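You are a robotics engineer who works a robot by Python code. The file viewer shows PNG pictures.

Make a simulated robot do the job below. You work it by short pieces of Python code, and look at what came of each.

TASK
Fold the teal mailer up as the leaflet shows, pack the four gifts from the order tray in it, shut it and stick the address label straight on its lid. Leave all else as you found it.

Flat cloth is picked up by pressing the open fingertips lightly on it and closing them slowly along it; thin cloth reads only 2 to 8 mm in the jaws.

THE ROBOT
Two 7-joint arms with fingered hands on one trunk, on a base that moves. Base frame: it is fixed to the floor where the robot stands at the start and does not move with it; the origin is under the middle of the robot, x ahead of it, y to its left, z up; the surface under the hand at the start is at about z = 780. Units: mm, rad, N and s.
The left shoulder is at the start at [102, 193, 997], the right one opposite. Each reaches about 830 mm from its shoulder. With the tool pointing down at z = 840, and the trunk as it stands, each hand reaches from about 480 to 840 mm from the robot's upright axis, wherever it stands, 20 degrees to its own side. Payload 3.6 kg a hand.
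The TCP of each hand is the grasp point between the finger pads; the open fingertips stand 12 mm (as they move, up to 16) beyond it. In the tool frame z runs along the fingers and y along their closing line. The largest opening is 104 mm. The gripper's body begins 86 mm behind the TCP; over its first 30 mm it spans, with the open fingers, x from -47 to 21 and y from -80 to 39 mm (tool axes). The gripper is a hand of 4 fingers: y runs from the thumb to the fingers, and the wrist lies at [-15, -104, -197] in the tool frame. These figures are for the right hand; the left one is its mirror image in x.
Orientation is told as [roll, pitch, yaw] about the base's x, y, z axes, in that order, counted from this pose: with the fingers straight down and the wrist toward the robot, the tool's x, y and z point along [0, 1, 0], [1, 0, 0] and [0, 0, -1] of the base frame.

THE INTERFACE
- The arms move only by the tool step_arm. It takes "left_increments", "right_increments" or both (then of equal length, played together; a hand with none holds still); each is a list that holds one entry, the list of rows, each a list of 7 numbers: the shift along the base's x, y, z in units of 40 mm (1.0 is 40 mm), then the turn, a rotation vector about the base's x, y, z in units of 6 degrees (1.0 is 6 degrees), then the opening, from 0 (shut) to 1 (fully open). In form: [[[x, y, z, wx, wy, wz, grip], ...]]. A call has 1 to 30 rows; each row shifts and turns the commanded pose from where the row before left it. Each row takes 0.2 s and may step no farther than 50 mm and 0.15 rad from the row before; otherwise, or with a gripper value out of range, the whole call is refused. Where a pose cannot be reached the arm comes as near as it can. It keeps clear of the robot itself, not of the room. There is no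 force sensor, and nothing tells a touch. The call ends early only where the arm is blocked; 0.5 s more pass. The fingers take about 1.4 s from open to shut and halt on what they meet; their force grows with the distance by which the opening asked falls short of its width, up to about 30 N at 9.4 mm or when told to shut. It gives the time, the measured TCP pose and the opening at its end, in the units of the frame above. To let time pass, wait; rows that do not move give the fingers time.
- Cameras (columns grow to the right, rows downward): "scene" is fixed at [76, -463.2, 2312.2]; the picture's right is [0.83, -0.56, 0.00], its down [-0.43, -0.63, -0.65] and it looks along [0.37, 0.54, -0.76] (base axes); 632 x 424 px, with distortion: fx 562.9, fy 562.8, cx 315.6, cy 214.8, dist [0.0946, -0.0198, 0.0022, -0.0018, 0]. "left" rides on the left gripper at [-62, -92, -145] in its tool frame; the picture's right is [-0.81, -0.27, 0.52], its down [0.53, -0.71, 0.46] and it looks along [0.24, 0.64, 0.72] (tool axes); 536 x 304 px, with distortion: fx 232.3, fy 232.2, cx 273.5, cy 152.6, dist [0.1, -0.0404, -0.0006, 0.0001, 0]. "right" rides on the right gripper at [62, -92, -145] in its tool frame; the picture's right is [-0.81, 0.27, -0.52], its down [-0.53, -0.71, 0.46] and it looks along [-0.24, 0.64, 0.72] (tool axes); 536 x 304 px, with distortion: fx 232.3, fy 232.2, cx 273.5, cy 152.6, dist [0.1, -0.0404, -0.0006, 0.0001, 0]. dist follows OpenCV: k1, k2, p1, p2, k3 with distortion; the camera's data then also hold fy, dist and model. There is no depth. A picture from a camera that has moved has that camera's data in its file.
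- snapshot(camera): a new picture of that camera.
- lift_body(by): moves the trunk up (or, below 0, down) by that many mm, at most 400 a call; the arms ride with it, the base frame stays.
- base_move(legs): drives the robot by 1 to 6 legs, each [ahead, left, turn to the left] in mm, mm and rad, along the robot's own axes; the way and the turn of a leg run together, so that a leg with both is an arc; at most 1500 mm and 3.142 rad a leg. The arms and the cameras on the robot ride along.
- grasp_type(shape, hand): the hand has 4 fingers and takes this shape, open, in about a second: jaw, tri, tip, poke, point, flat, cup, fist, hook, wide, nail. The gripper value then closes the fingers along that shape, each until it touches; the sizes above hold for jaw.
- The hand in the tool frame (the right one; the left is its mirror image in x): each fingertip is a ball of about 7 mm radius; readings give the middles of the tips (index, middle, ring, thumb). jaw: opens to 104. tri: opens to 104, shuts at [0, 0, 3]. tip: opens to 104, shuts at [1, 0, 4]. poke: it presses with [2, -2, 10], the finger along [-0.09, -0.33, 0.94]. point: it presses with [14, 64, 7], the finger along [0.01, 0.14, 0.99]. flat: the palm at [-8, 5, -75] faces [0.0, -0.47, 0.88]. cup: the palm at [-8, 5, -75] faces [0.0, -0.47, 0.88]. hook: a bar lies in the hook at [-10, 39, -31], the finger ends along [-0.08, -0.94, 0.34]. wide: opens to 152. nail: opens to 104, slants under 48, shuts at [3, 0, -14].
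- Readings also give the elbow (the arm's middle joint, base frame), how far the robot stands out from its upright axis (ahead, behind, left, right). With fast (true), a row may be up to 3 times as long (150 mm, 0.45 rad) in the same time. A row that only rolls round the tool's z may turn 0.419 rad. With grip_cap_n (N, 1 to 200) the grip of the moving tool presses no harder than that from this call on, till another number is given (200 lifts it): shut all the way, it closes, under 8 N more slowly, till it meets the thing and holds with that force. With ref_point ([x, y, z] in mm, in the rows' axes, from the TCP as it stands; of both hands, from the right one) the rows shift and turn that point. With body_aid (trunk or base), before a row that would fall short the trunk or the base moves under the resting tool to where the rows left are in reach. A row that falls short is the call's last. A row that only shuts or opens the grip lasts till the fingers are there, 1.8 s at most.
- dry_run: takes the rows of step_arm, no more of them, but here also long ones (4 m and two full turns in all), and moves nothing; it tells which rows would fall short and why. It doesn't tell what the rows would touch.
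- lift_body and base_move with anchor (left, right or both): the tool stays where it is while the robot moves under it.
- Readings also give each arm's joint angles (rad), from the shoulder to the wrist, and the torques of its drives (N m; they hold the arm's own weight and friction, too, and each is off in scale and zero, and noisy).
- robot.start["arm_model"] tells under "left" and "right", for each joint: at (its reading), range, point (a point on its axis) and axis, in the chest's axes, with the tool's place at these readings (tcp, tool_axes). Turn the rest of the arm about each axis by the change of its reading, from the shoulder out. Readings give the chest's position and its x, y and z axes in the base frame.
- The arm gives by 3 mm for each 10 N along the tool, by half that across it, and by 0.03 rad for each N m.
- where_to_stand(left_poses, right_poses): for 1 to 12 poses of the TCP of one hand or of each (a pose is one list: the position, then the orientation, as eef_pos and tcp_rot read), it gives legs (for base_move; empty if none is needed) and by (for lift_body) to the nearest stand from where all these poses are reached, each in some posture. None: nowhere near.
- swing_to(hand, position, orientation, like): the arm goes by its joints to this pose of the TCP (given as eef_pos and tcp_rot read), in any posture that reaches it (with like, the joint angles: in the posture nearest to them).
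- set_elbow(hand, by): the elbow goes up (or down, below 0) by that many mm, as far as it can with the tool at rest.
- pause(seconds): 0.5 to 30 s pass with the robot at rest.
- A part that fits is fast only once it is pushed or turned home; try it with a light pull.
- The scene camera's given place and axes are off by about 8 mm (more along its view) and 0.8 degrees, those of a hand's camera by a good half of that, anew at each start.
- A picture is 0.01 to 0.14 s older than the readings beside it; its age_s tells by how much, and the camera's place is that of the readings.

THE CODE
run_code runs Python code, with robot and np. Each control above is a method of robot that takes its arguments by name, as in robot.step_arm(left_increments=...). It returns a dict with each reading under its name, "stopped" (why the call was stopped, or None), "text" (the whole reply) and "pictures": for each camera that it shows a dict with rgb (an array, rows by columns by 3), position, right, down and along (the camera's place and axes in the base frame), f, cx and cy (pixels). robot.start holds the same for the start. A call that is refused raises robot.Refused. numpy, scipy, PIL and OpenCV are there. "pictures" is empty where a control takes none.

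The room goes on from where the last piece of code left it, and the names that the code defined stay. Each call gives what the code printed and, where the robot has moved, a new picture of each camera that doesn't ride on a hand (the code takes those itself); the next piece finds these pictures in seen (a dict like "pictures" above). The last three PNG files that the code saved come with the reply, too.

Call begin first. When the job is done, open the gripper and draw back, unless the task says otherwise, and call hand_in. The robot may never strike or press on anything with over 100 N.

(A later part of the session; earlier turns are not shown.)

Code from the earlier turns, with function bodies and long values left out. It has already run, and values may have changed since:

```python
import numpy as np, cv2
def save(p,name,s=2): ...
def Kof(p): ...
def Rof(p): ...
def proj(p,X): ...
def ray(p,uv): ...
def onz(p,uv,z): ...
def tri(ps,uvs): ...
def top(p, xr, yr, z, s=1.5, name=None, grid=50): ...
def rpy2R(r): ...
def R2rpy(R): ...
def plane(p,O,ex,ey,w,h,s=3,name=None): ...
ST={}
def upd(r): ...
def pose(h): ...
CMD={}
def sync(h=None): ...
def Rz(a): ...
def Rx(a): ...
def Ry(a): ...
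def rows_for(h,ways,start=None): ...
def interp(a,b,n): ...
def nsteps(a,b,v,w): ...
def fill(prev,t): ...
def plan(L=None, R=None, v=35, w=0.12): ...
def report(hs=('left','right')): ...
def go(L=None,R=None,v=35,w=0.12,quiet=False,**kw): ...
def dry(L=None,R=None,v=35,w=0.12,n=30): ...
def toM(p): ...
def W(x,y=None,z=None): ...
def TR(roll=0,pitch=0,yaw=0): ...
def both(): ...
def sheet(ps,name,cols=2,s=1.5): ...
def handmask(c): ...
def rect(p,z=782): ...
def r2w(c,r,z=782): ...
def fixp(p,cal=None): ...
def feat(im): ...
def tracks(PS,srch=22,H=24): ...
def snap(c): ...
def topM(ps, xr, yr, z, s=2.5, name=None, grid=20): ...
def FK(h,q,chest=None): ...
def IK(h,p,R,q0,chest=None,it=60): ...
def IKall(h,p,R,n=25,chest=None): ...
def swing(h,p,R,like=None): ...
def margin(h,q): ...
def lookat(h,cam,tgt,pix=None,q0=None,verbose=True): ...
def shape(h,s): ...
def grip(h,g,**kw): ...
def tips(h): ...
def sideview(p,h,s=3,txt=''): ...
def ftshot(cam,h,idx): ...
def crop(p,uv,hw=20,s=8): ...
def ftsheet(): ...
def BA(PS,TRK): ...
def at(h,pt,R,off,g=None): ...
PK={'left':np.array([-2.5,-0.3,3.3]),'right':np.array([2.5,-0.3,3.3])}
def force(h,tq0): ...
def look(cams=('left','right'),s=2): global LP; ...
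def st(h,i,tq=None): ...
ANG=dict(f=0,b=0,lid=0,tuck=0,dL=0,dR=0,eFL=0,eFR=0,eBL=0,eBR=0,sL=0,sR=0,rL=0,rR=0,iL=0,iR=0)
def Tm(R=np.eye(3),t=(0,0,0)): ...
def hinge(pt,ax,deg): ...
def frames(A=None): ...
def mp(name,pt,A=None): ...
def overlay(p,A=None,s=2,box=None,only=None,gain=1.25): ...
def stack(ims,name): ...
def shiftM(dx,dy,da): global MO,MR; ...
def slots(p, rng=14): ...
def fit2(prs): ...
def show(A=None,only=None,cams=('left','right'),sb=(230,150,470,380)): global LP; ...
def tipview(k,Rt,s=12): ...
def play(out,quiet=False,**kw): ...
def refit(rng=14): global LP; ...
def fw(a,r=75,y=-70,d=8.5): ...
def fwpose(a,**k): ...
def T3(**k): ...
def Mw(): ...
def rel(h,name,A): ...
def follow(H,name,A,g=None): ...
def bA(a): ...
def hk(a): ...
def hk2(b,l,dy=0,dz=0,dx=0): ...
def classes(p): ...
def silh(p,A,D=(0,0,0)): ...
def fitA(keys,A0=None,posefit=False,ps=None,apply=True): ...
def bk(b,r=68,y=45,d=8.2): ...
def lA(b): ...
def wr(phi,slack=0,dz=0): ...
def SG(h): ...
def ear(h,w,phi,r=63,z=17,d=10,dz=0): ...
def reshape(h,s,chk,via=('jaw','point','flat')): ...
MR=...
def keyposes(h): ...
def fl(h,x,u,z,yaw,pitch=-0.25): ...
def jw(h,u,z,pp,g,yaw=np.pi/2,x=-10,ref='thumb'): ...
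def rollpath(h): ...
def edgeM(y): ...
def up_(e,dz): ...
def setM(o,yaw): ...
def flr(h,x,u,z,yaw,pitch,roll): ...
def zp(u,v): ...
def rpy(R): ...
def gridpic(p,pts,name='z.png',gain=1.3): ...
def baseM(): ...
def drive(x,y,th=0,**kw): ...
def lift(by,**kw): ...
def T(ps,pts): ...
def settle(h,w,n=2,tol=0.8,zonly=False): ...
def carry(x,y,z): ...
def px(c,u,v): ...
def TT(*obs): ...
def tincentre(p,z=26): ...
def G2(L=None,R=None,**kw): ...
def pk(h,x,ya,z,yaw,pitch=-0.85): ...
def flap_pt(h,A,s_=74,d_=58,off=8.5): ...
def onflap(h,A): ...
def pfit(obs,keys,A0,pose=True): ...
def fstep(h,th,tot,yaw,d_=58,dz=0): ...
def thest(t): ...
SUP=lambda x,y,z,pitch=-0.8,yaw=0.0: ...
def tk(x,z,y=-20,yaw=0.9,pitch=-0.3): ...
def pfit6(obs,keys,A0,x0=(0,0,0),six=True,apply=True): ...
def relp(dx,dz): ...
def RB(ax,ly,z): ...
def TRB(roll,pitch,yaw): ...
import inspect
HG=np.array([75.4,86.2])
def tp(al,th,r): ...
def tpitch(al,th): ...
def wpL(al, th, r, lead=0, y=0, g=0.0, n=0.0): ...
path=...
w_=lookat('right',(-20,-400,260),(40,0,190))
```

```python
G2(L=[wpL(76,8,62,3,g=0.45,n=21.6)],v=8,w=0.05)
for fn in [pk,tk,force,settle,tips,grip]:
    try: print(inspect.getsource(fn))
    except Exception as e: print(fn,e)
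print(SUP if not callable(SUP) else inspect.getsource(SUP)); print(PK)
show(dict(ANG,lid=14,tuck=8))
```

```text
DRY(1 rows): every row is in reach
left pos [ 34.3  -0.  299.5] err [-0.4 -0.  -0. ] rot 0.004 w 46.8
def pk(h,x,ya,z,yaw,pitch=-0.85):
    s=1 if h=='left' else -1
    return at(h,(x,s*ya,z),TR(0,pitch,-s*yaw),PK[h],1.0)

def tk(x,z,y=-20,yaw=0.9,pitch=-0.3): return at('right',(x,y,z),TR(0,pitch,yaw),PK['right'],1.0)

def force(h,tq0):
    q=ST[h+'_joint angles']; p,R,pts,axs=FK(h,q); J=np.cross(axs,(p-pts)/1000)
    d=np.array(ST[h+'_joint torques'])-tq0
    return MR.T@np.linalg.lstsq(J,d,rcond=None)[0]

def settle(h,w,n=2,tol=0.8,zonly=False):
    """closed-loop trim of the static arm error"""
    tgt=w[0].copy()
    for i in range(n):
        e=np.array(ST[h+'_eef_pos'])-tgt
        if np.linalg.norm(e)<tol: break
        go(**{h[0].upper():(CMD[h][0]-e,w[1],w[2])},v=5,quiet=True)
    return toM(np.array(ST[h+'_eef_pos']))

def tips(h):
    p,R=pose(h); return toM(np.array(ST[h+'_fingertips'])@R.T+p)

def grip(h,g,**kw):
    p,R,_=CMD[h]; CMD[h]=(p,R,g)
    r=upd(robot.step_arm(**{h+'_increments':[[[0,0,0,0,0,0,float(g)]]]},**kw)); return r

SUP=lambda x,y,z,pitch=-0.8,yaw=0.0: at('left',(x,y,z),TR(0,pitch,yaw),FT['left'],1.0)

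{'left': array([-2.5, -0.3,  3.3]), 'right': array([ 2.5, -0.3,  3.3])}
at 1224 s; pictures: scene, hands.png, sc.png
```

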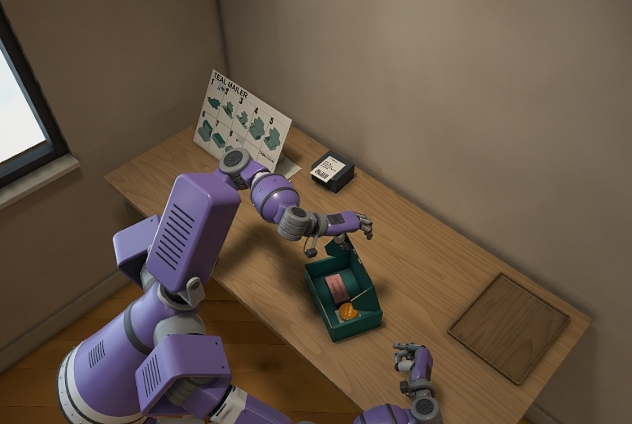

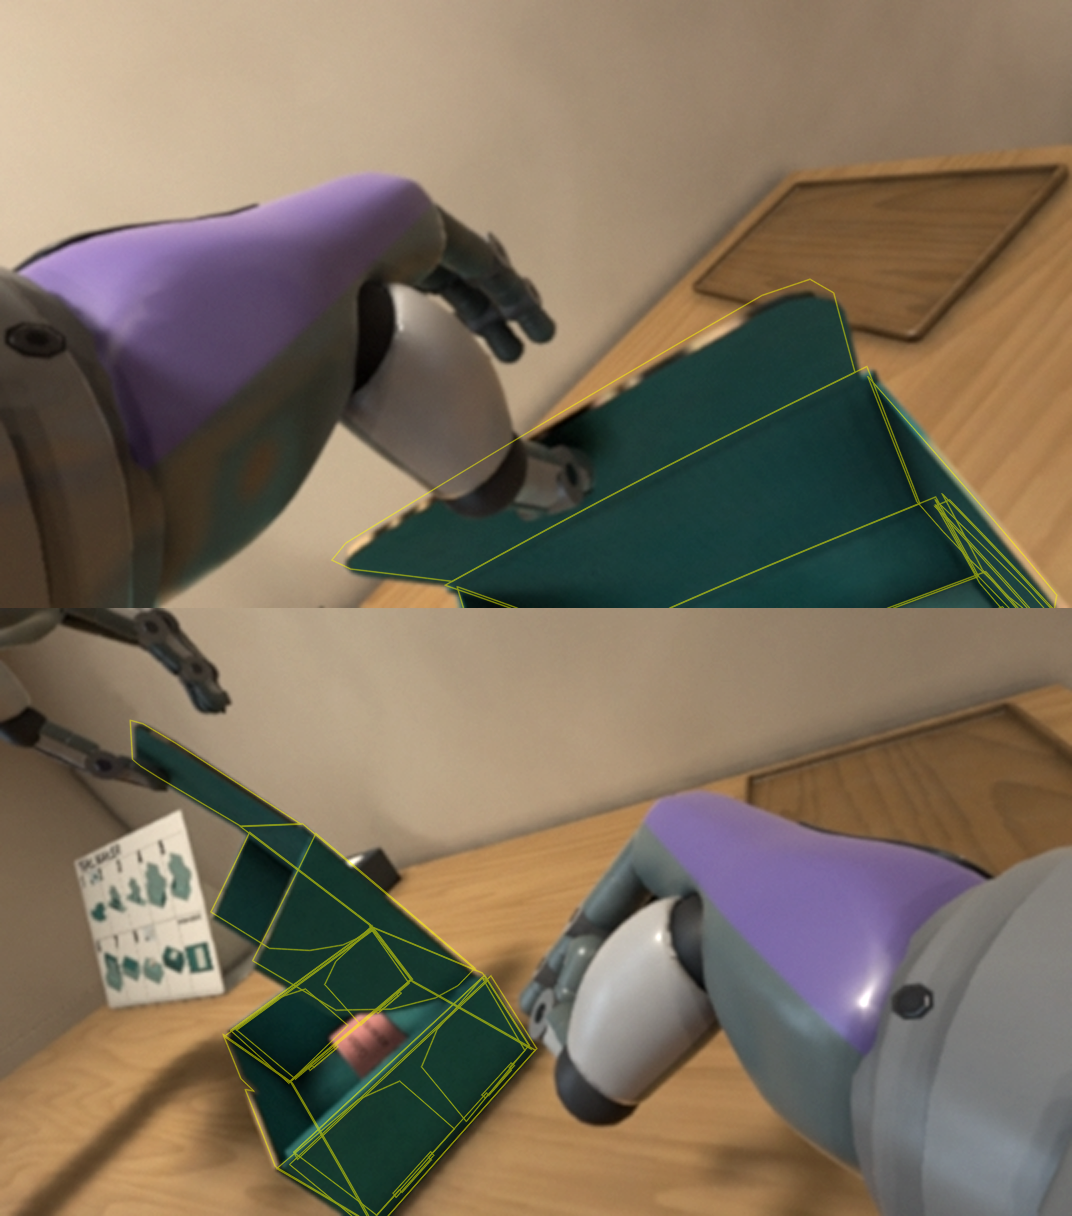

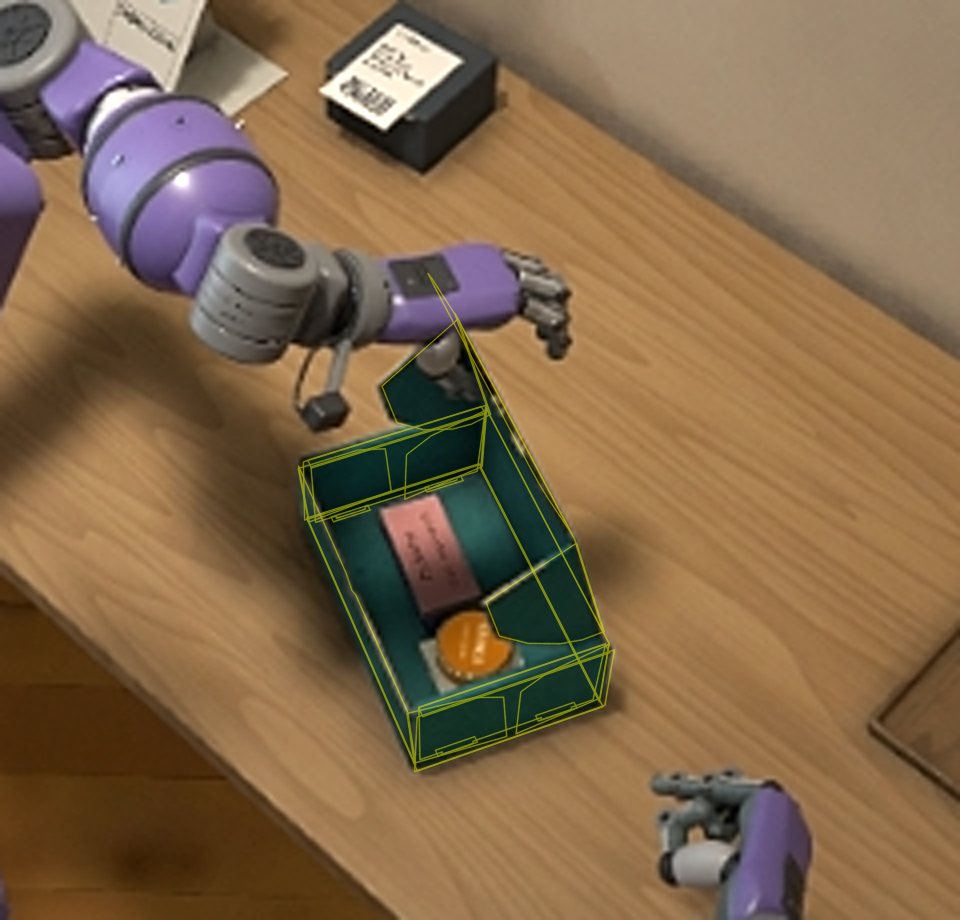

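```python
print(list(frames(ANG).keys()))
for yy in (120,204,205,210,214,215,216):
    print(yy, mp('sR',(-40,-yy),ANG).round(1), mp('rR',(-40,-yy),ANG).round(1))
PIN=lambda z,x=-45,y=115: pk('right',x,y,z,1.1,-0.7)
G2(R=[pk('right',-30,190,140,1.1,-0.7),PIN(108)],v=25)
print(settle('right',PIN(108)),tips('right')[0])
show(dict(ANG,lid=14,tuck=8))
```

```text
['base', 'f', 'b', 'lid', 'tuck', 'dL', 'eFL', 'eBL', 'sL', 'rL', 'iL', 'dR', 'eFR', 'eBR', 'sR', 'rR', 'iR']
120 [ -40.  -119.3    1.5] [ -40.  -201.    81.8]
204 [ -40.  -119.3   85.5] [ -40.  -117.    81.8]
205 [ -40.  -119.3   86.5] [ -40.  -116.    81.8]
210 [ -40.  -119.3   91.5] [ -40.  -111.    81.8]
214 [ -40.  -119.3   95.5] [ -40.  -107.    81.8]
215 [ -40.  -119.3   96.5] [ -40.  -106.    81.8]
216 [ -40.  -119.3   97.5] [ -40.  -105.    81.8]
DRY(10 rows): every row is in reach
right pos [ -44.9 -117.3  112.5] err [-1.2  0.6  1.8] rot 0.005 w 0.3
[ -42.23 -117.15  110.9 ] [ -42.69 -115.42  108.23]
at 1229 s; pictures: scene, hands.png, sc.png
```

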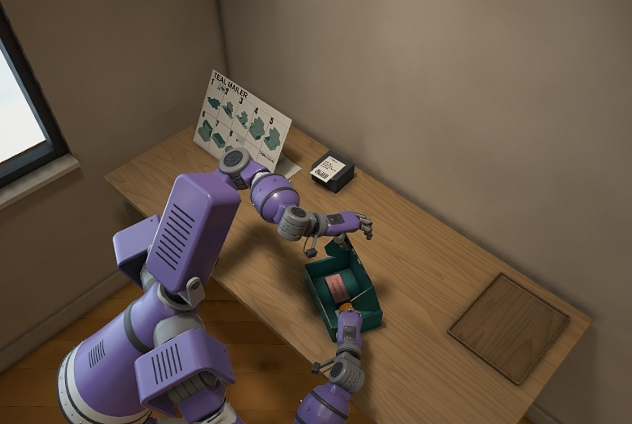

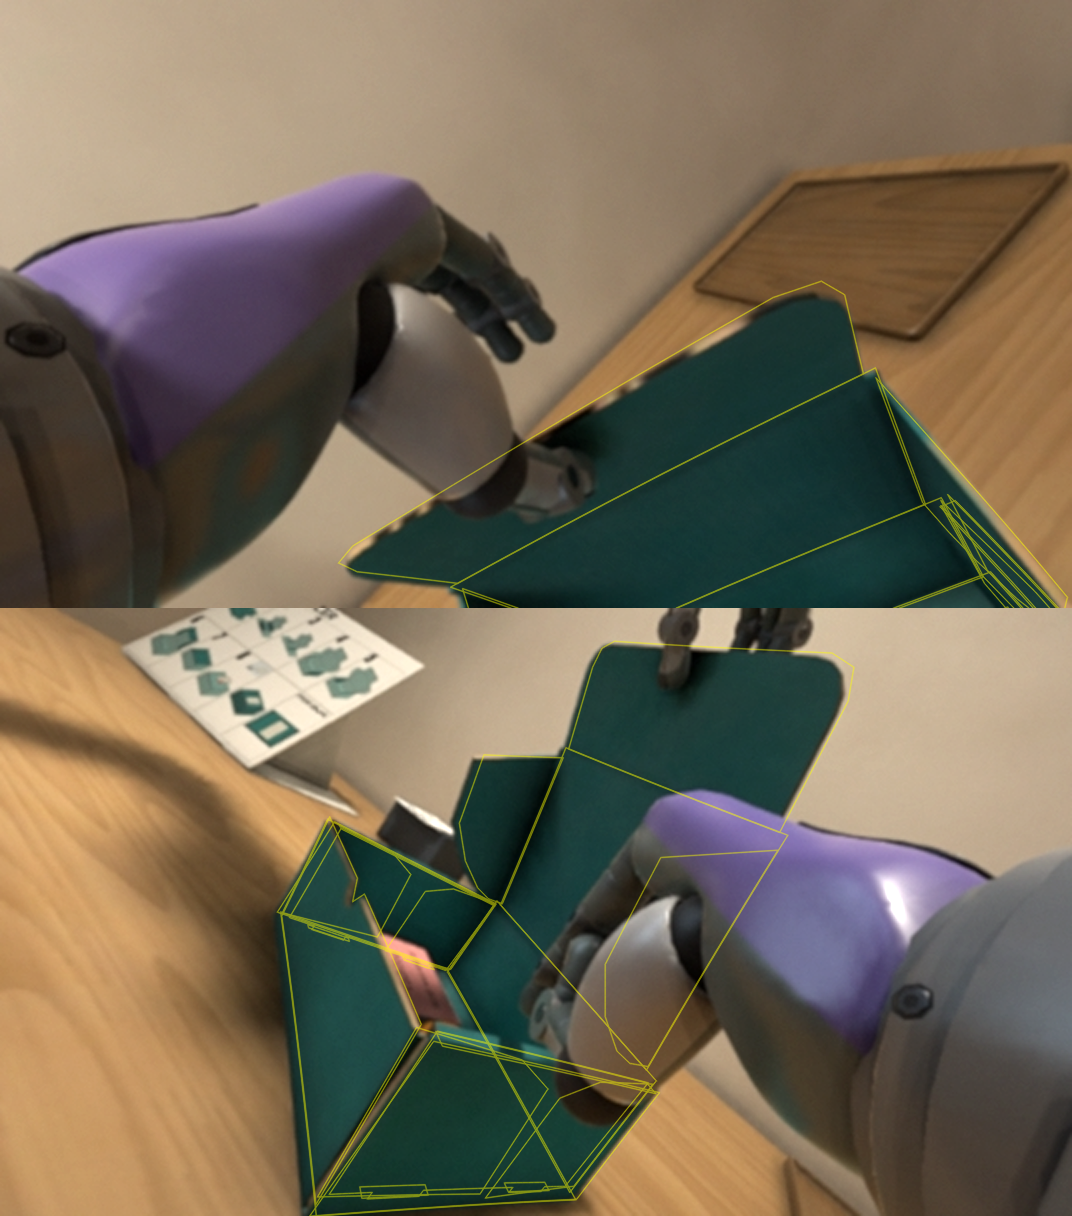

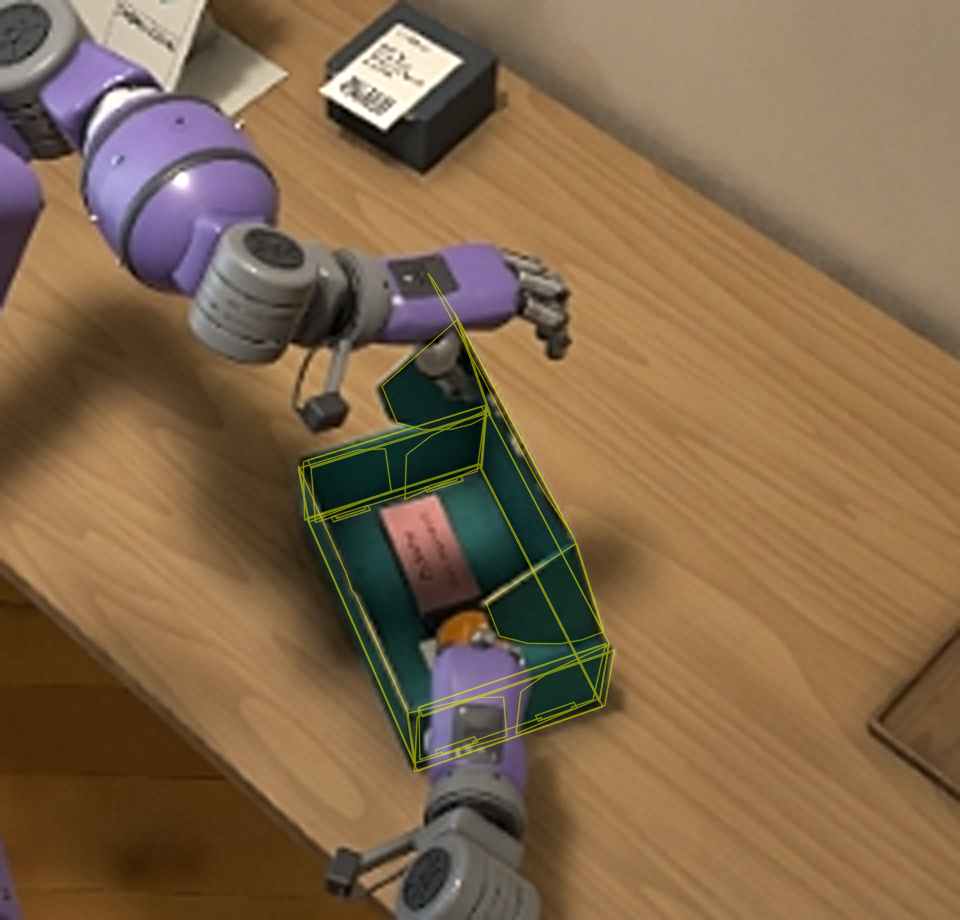

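```python
def rel(h,d,v=5,**kw):
    p,R,g=CMD[h]; return go(**{h[0].upper():[(p+MR@np.array(d,float),R,g)]},v=v,quiet=True,**kw)
rel('right',(0,0,-12),v=6)
tq0=np.array(ST['right_joint torques'])
for i in range(7):
    rel('right',(0,0,-1.5))
    F=force('right',tq0); print(i,toM(CMD['right'][0]).round(1),tips('right')[0].round(1),F.round(1))
    if abs(F[2])>6: break
```

```text
0 [ -42.2 -117.    95.9] [ -42.5 -114.8   95. ] [ 0.1 -0.  -0. ]
1 [ -42.2 -117.    94.4] [ -42.4 -115.8   93.3] [-0.2 -0.1 -0.1]
2 [ -42.2 -117.    92.9] [ -42.3 -114.2   93. ] [-0.3  0.  -0.1]
3 [ -42.2 -117.    91.4] [ -43.1 -114.8   92.3] [-0.2 -0.  -1.1]
4 [ -42.2 -117.    89.9] [ -42.9 -113.4   91.7] [-0.7 -0.7 -2.5]
5 [ -42.2 -117.    88.4] [ -42.9 -113.9   91.3] [-2.  -1.9 -2.8]
6 [ -42.2 -117.    86.9] [ -42.8 -114.5   91.3] [-1.1 -1.  -4.7]
at 1233 s; pictures: scene
```

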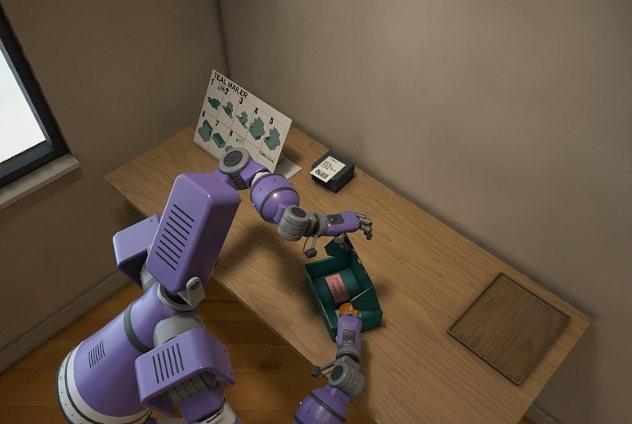

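```python
G2(L=[wpL(a,7,62,(a-62)*0.25,g=0.45,n=21.6) for a in (82,88,94,100,106)],v=8,w=0.05)
robot.pause(seconds=1.5)
print(force('right',tq0).round(1))
show(dict(ANG,lid=-16,tuck=7))
```

```text
DRY(5 rows): every row is in reach
left pos [145.8   0.3 289.9] err [-1.6  0.3 -0.9] rot 0.003 w 47.1
[-0.9 -0.6 -4.7]
at 1239 s; pictures: scene, hands.png, sc.png
```

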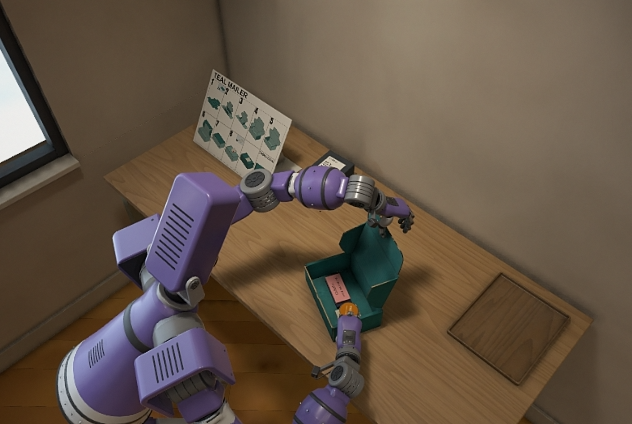

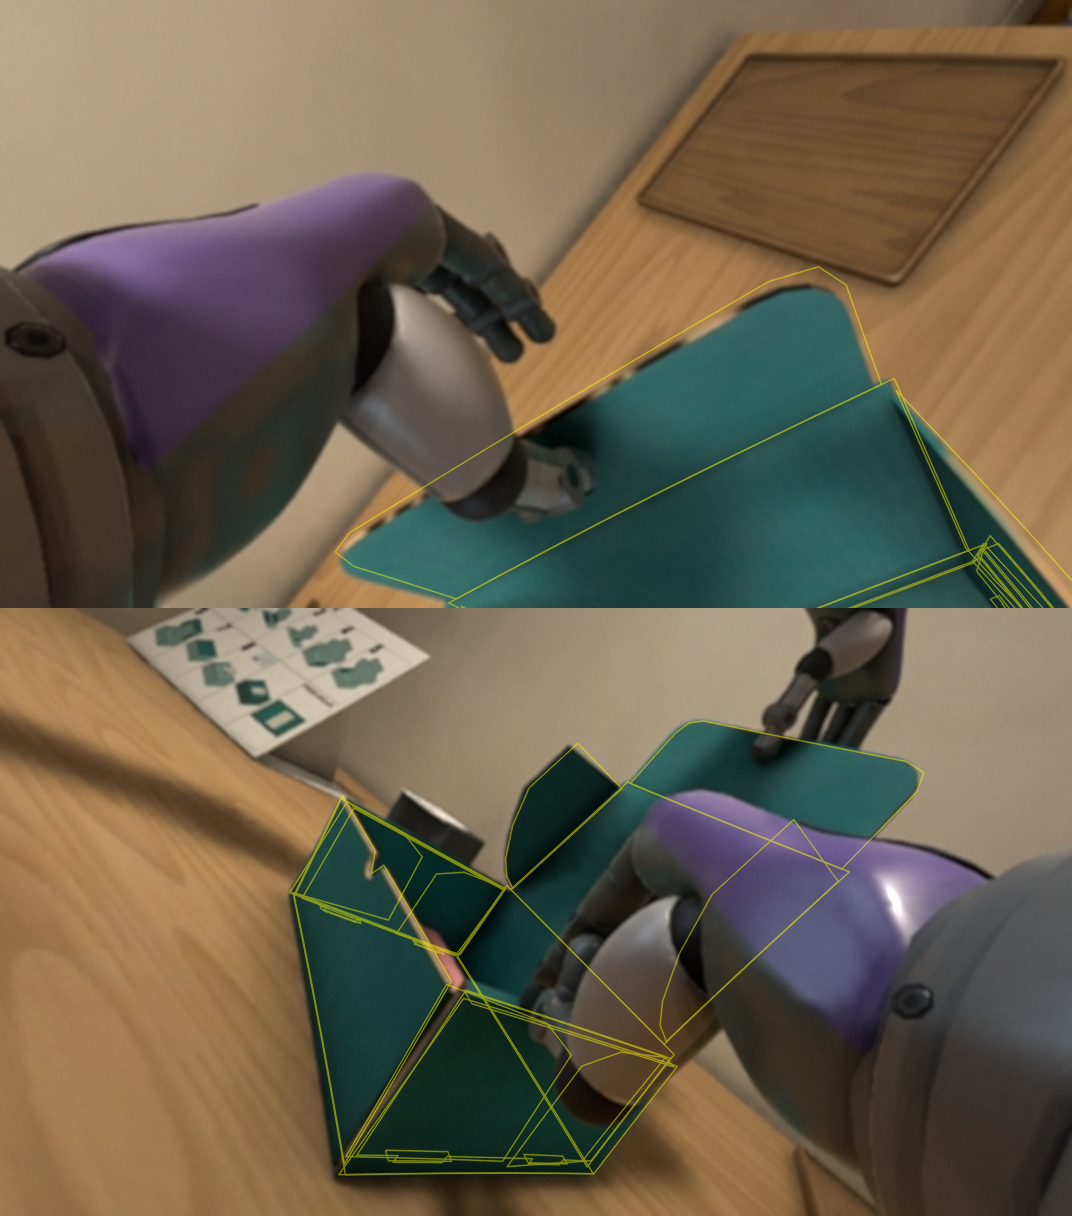

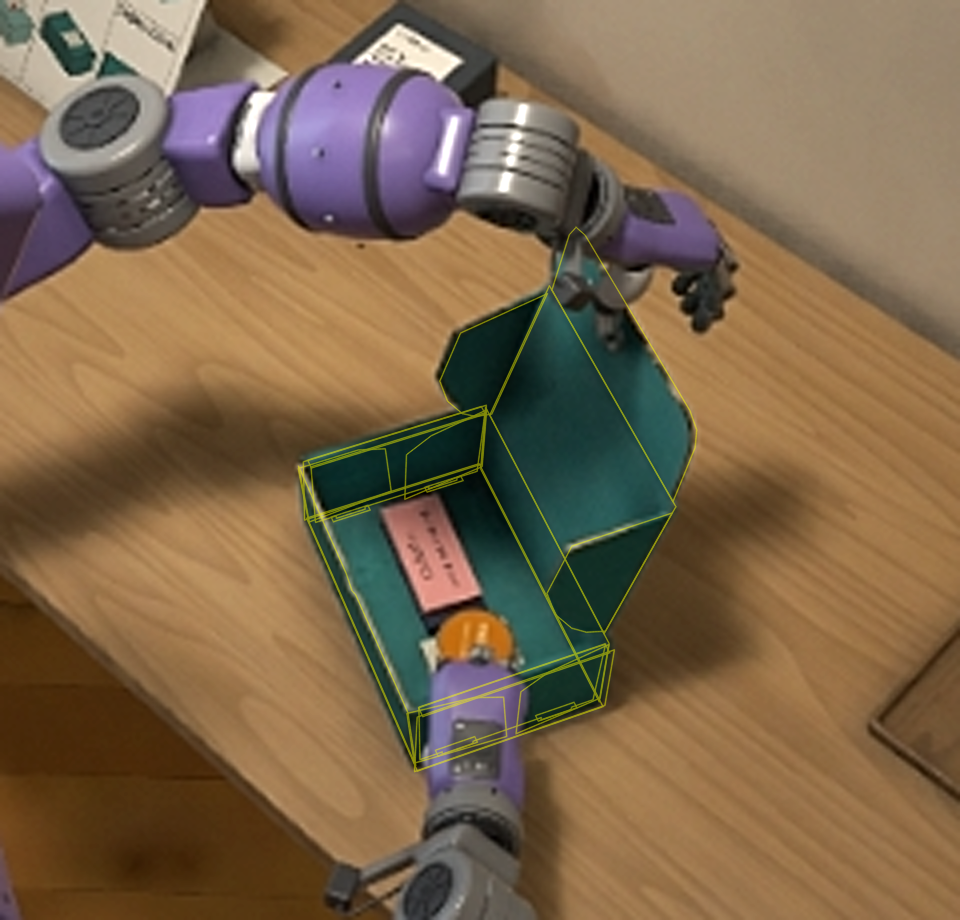

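```python
G2(L=[wpL(100,8,62,9,g=0.45,n=21.6),wpL(99,8,62,9,g=0.3,n=14),wpL(98,9,61,9,g=0.15,n=5),wpL(98,9,61,9,g=0.08,n=1)],v=5,w=0.05)
grip('left',0.0,grip_cap_n=20)
print(ST['left_width'],tips('left').round(1))
tqL=np.array(ST['left_joint torques'])
G2(L=[wpL(98-(t-9)*0.09,t,61,10) for t in (15,22,30,38,46)],v=6,w=0.05)
print(ST['left_width'],force('left',tqL).round(1))
show(dict(ANG,lid=90-94.7,tuck=46))
```

```text
DRY(4 rows): every row is in reach
left pos [ 94.8   0.2 302.3] err [-0.7  0.2  4.1] rot 0.005 w 13.1
11.5 [[105.4  -5.4 302.3]
 [106.8  12.3 302.3]
 [105.4  28.9 305.8]
 [ 92.4  -0.7 304.7]]
DRY(8 rows): every row is in reach
left pos [ 41.1   1.3 288.8] err [-3.4  1.3  6.1] rot 0.014 w 12.1
12.1 [ 1.5 -2.7 -6. ]
at 1246 s; pictures: scene, hands.png, sc.png
```

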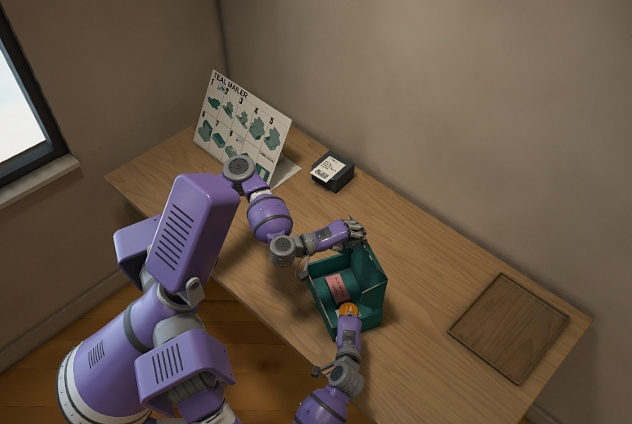

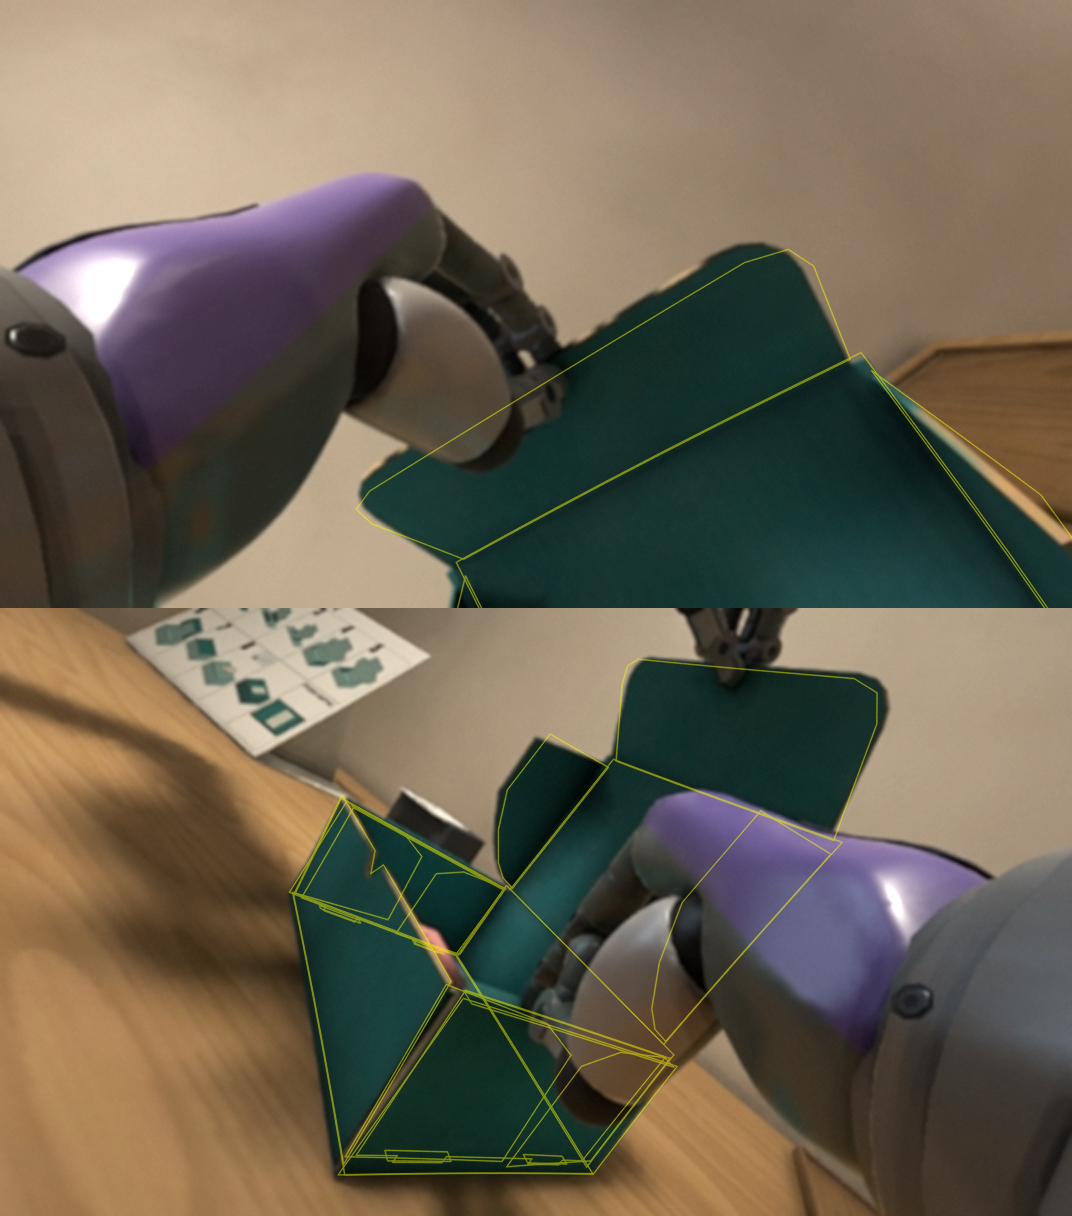

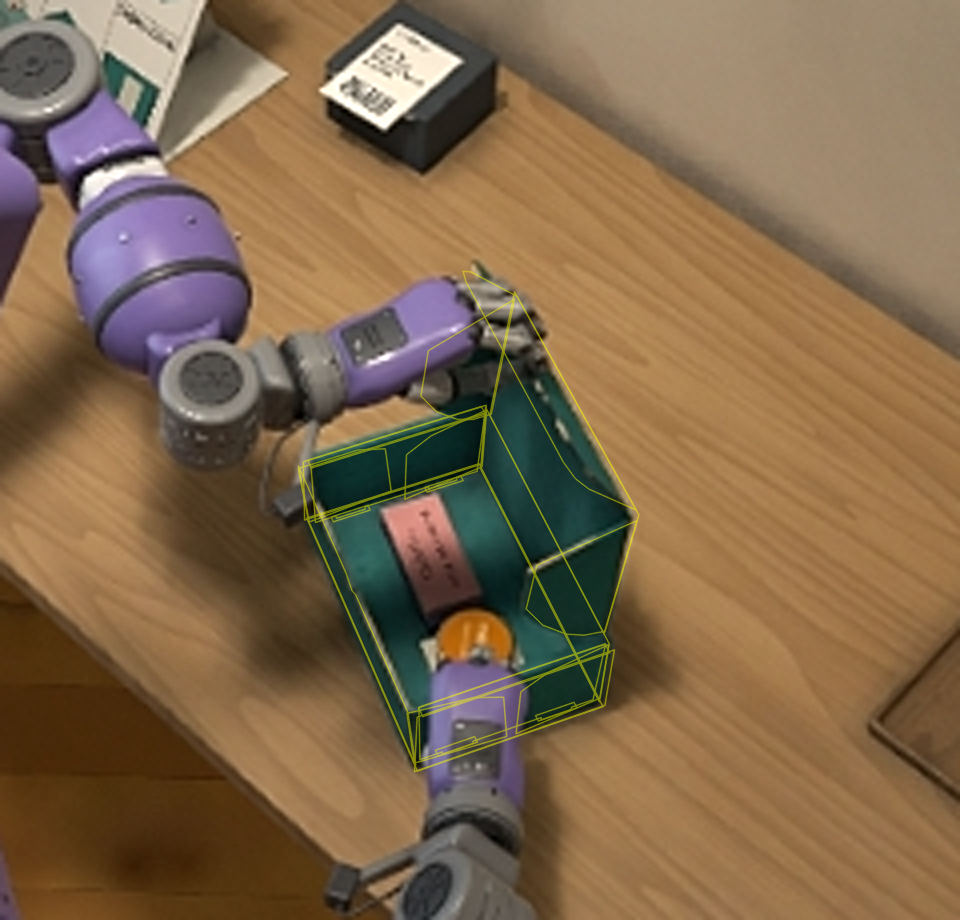

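```python
G2(L=[wpL(94.5,t,61,l) for t,l in ((54,8),(62,6),(70,4),(78,2),(86,0))],v=6,w=0.05)
print(ST['left_width'],force('left',tqL).round(1),tips('left').round(1))
show(dict(ANG,lid=90-94.5,tuck=80))
```

```text
DRY(5 rows): every row is in reach
left pos [ 20.9  -0.  245.5] err [-2.4 -0.   1.2] rot 0.006 w 11.9
11.9 [-4.1  1.1 -0.3] [[ 25.3  -5.6 256.4]
 [ 26.   10.5 257.1]
 [ 25.1  27.3 258.3]
 [ 18.5  -2.9 245.6]]
at 1250 s; pictures: scene, hands.png, sc.png
```

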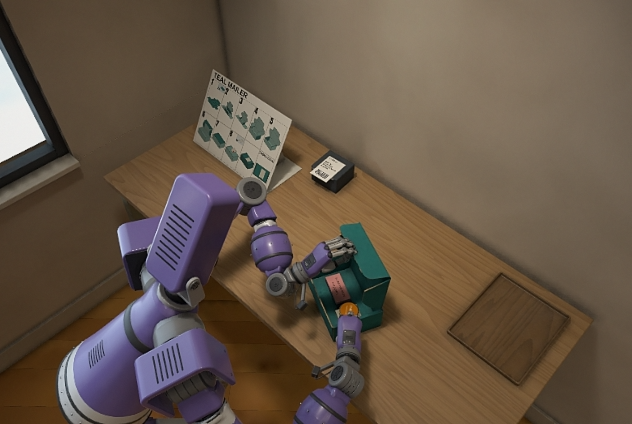

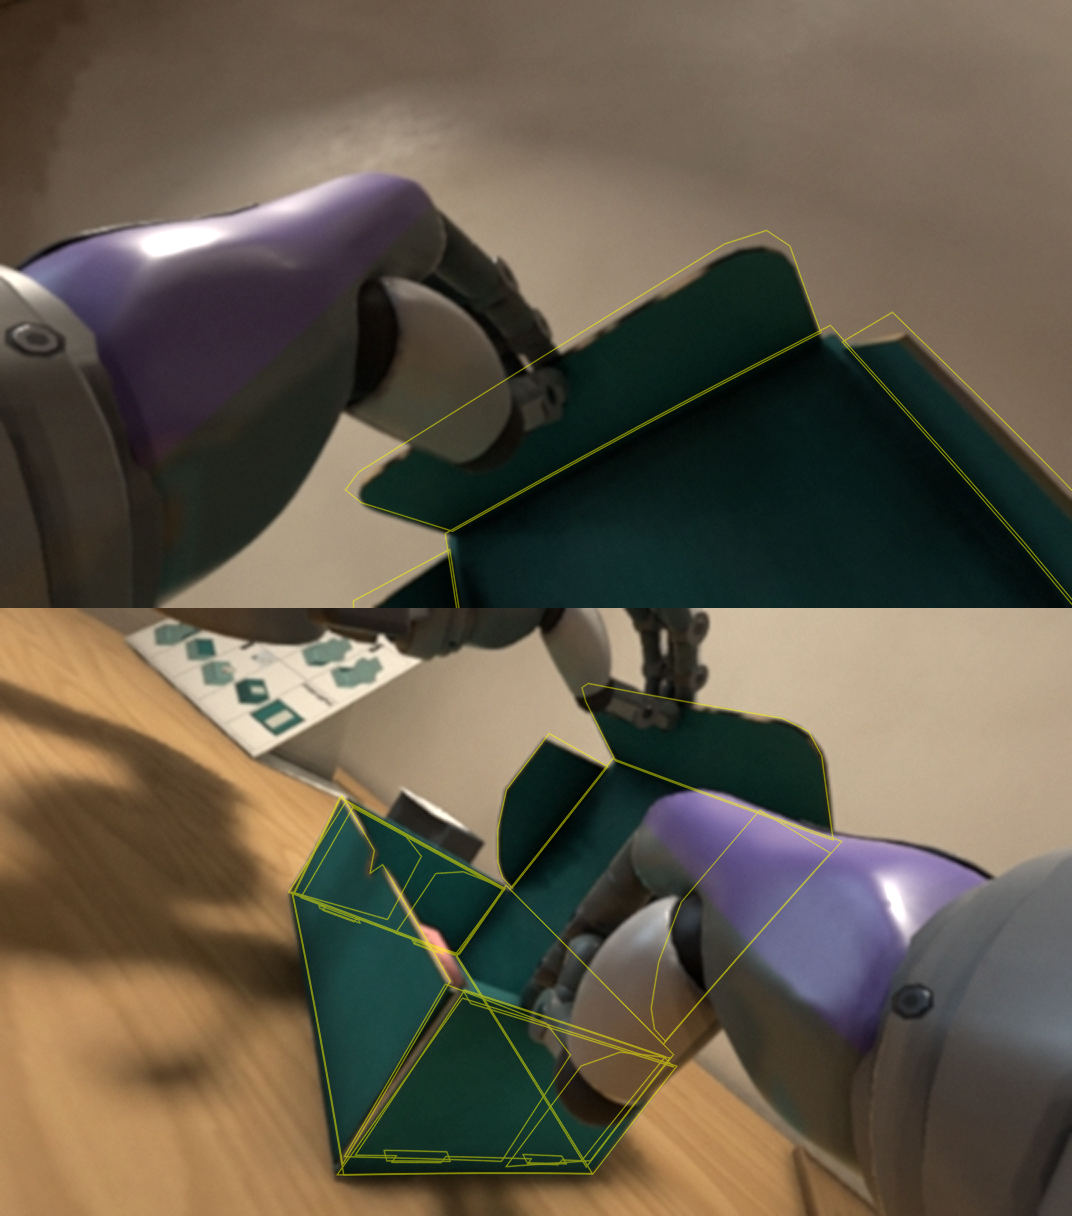

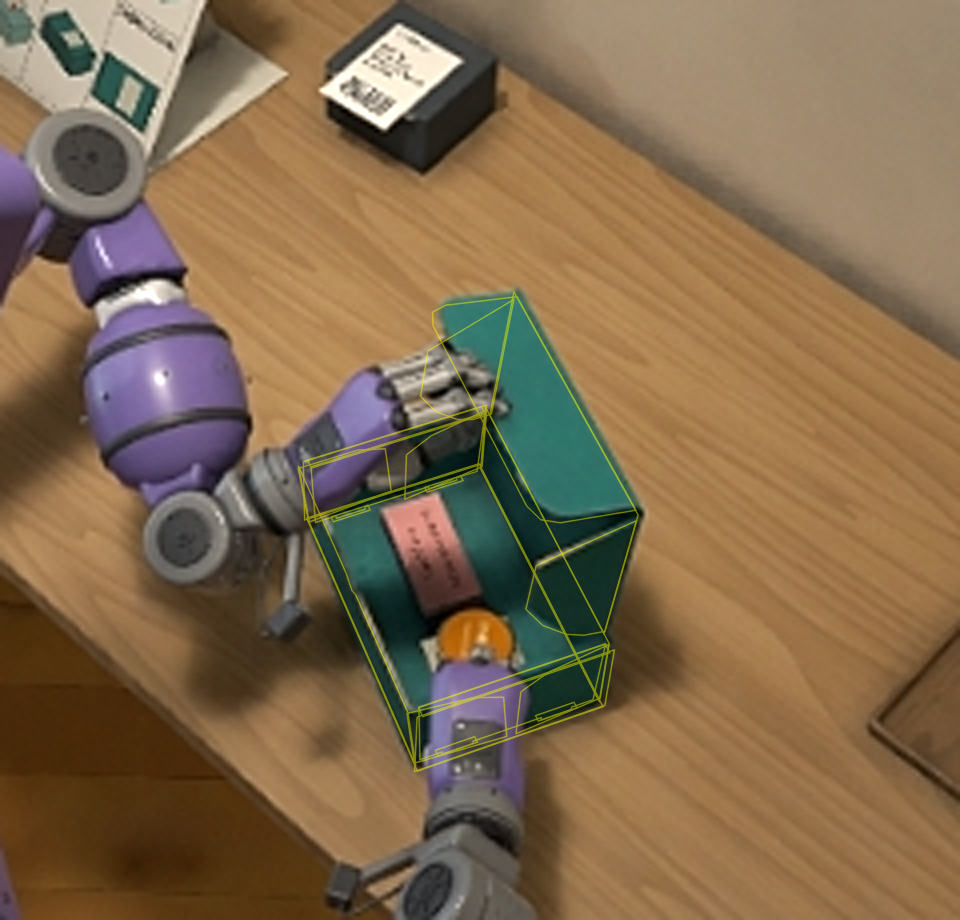

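```python
G2(L=[wpL(94.5,t,61,l) for t,l in ((93,-2),(100,-5),(107,-8))],v=6,w=0.05)
robot.pause(seconds=2.0)
print(ST['left_width'],force('left',tqL).round(1),tips('left').round(1))
show(dict(ANG,lid=90-95,tuck=101))
```

```text
DRY(3 rows): every row is in reach
left pos [ 21.8   0.  223.2] err [-2.2  0.   1.9] rot 0.009 w 11.0
11.0 [-6.5  3.4  1. ] [[ 23.7  -5.6 234.8]
 [ 24.5  10.5 236.5]
 [ 23.7  28.2 236.1]
 [ 20.2  -2.9 222.3]]
at 1253 s; pictures: scene, hands.png, sc.png
```

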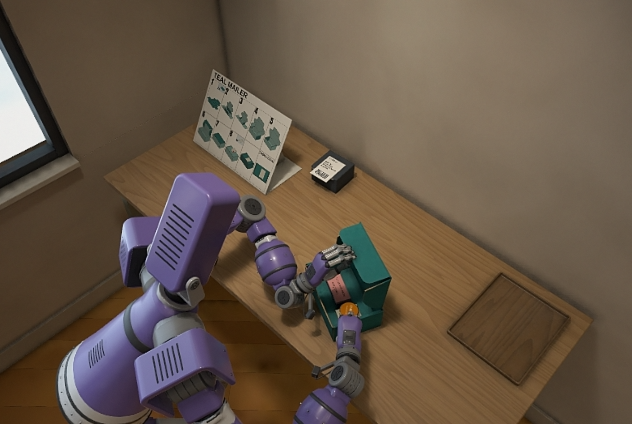

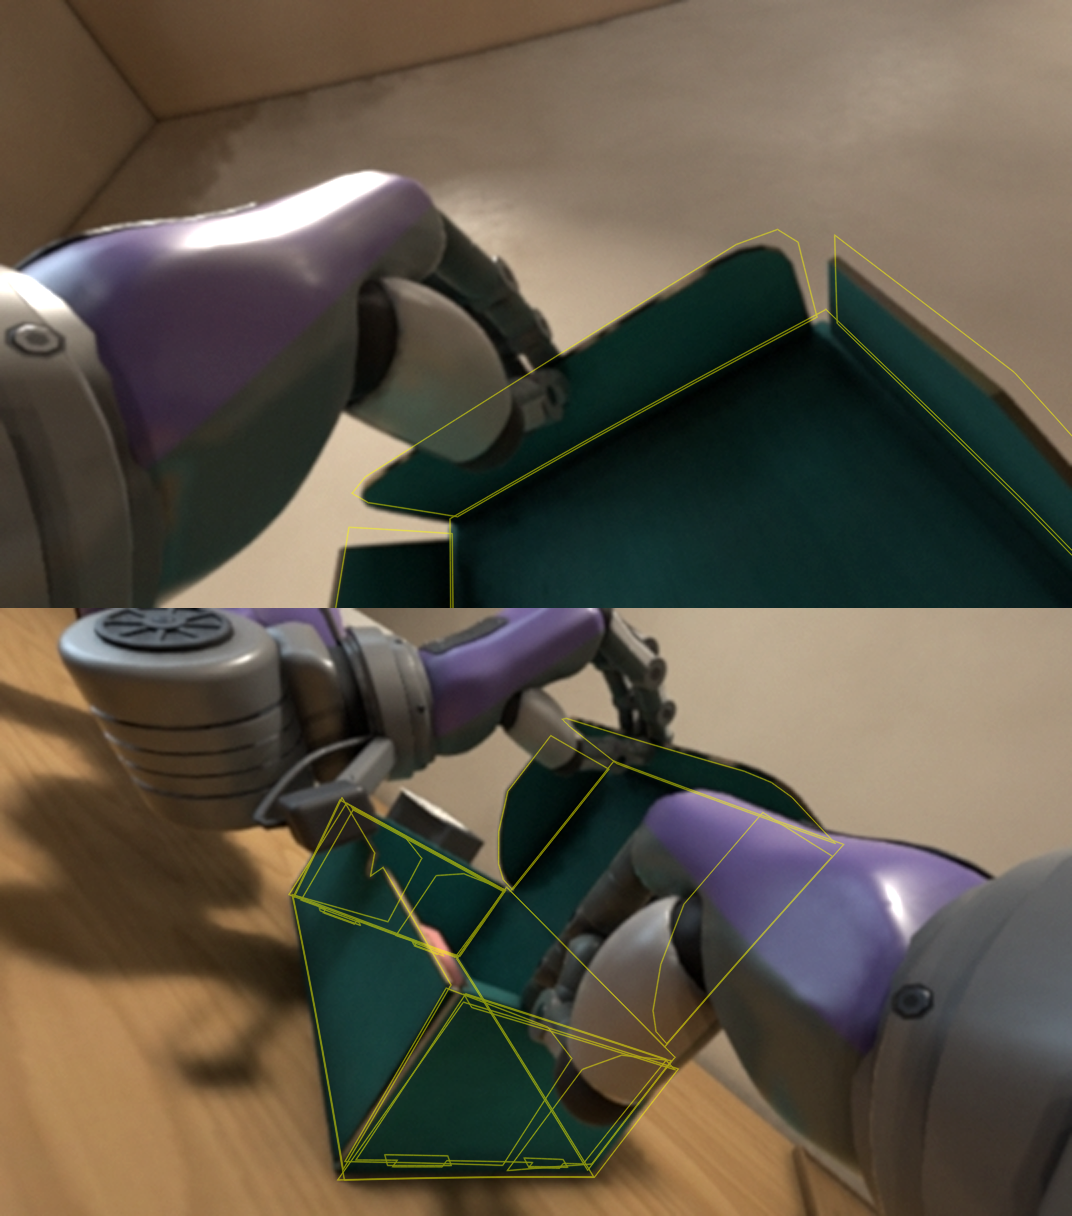

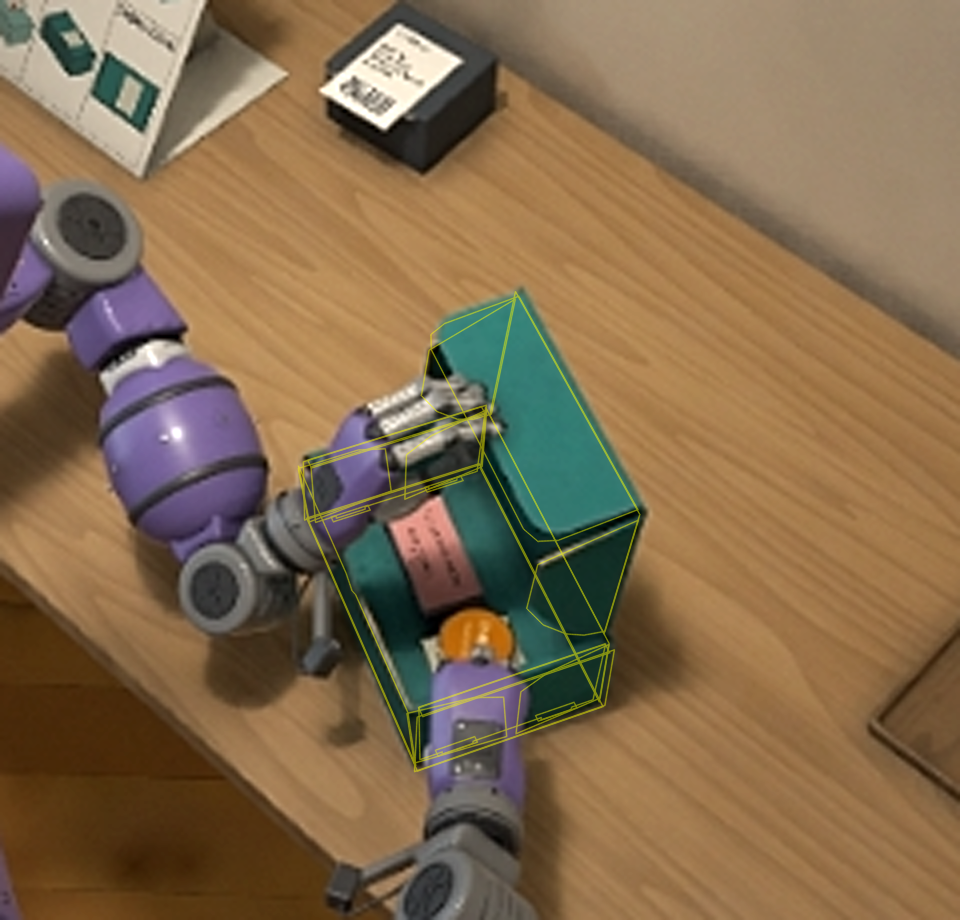

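```python
G2(L=[wpL(94.5,110,61,-10)],v=4,w=0.05)
robot.pause(seconds=2.0)
G2(L=[wpL(94.5,t,61,l) for t,l in ((100,-6),(90,-2),(80,0),(76,0))],v=2.5,w=0.03)
G2(L=[wpL(94.5,76,61,0,g=0.15),wpL(94.5,74,61,0,g=0.3),wpL(94.5,72,61,0,g=0.45)],v=3,w=0.03)
robot.pause(seconds=0.6)
G2(L=[wpL(94.5,72,125,0,g=0.45)],v=15)
show(dict(ANG,lid=90-94,tuck=68))
```

```text
DRY(1 rows): every row is in reach
left pos [ 24.   -0.2 219. ] err [-0.8 -0.2  0.9] rot 0.005 w 10.6
DRY(4 rows): every row is in reach
left pos [ 26.3   0.9 254.2] err [ 0.3  0.9 -1. ] rot 0.009 w 10.5
DRY(3 rows): every row is in reach
left pos [ 27.5   0.5 257.4] err [-0.   0.5 -2. ] rot 0.005 w 44.6
DRY(2 rows): every row is in reach
left pos [-31.7  -1.3 283.4] err [-0.1 -1.3 -0.5] rot 0.004 w 44.8
at 1264 s; pictures: scene, hands.png, sc.png
```

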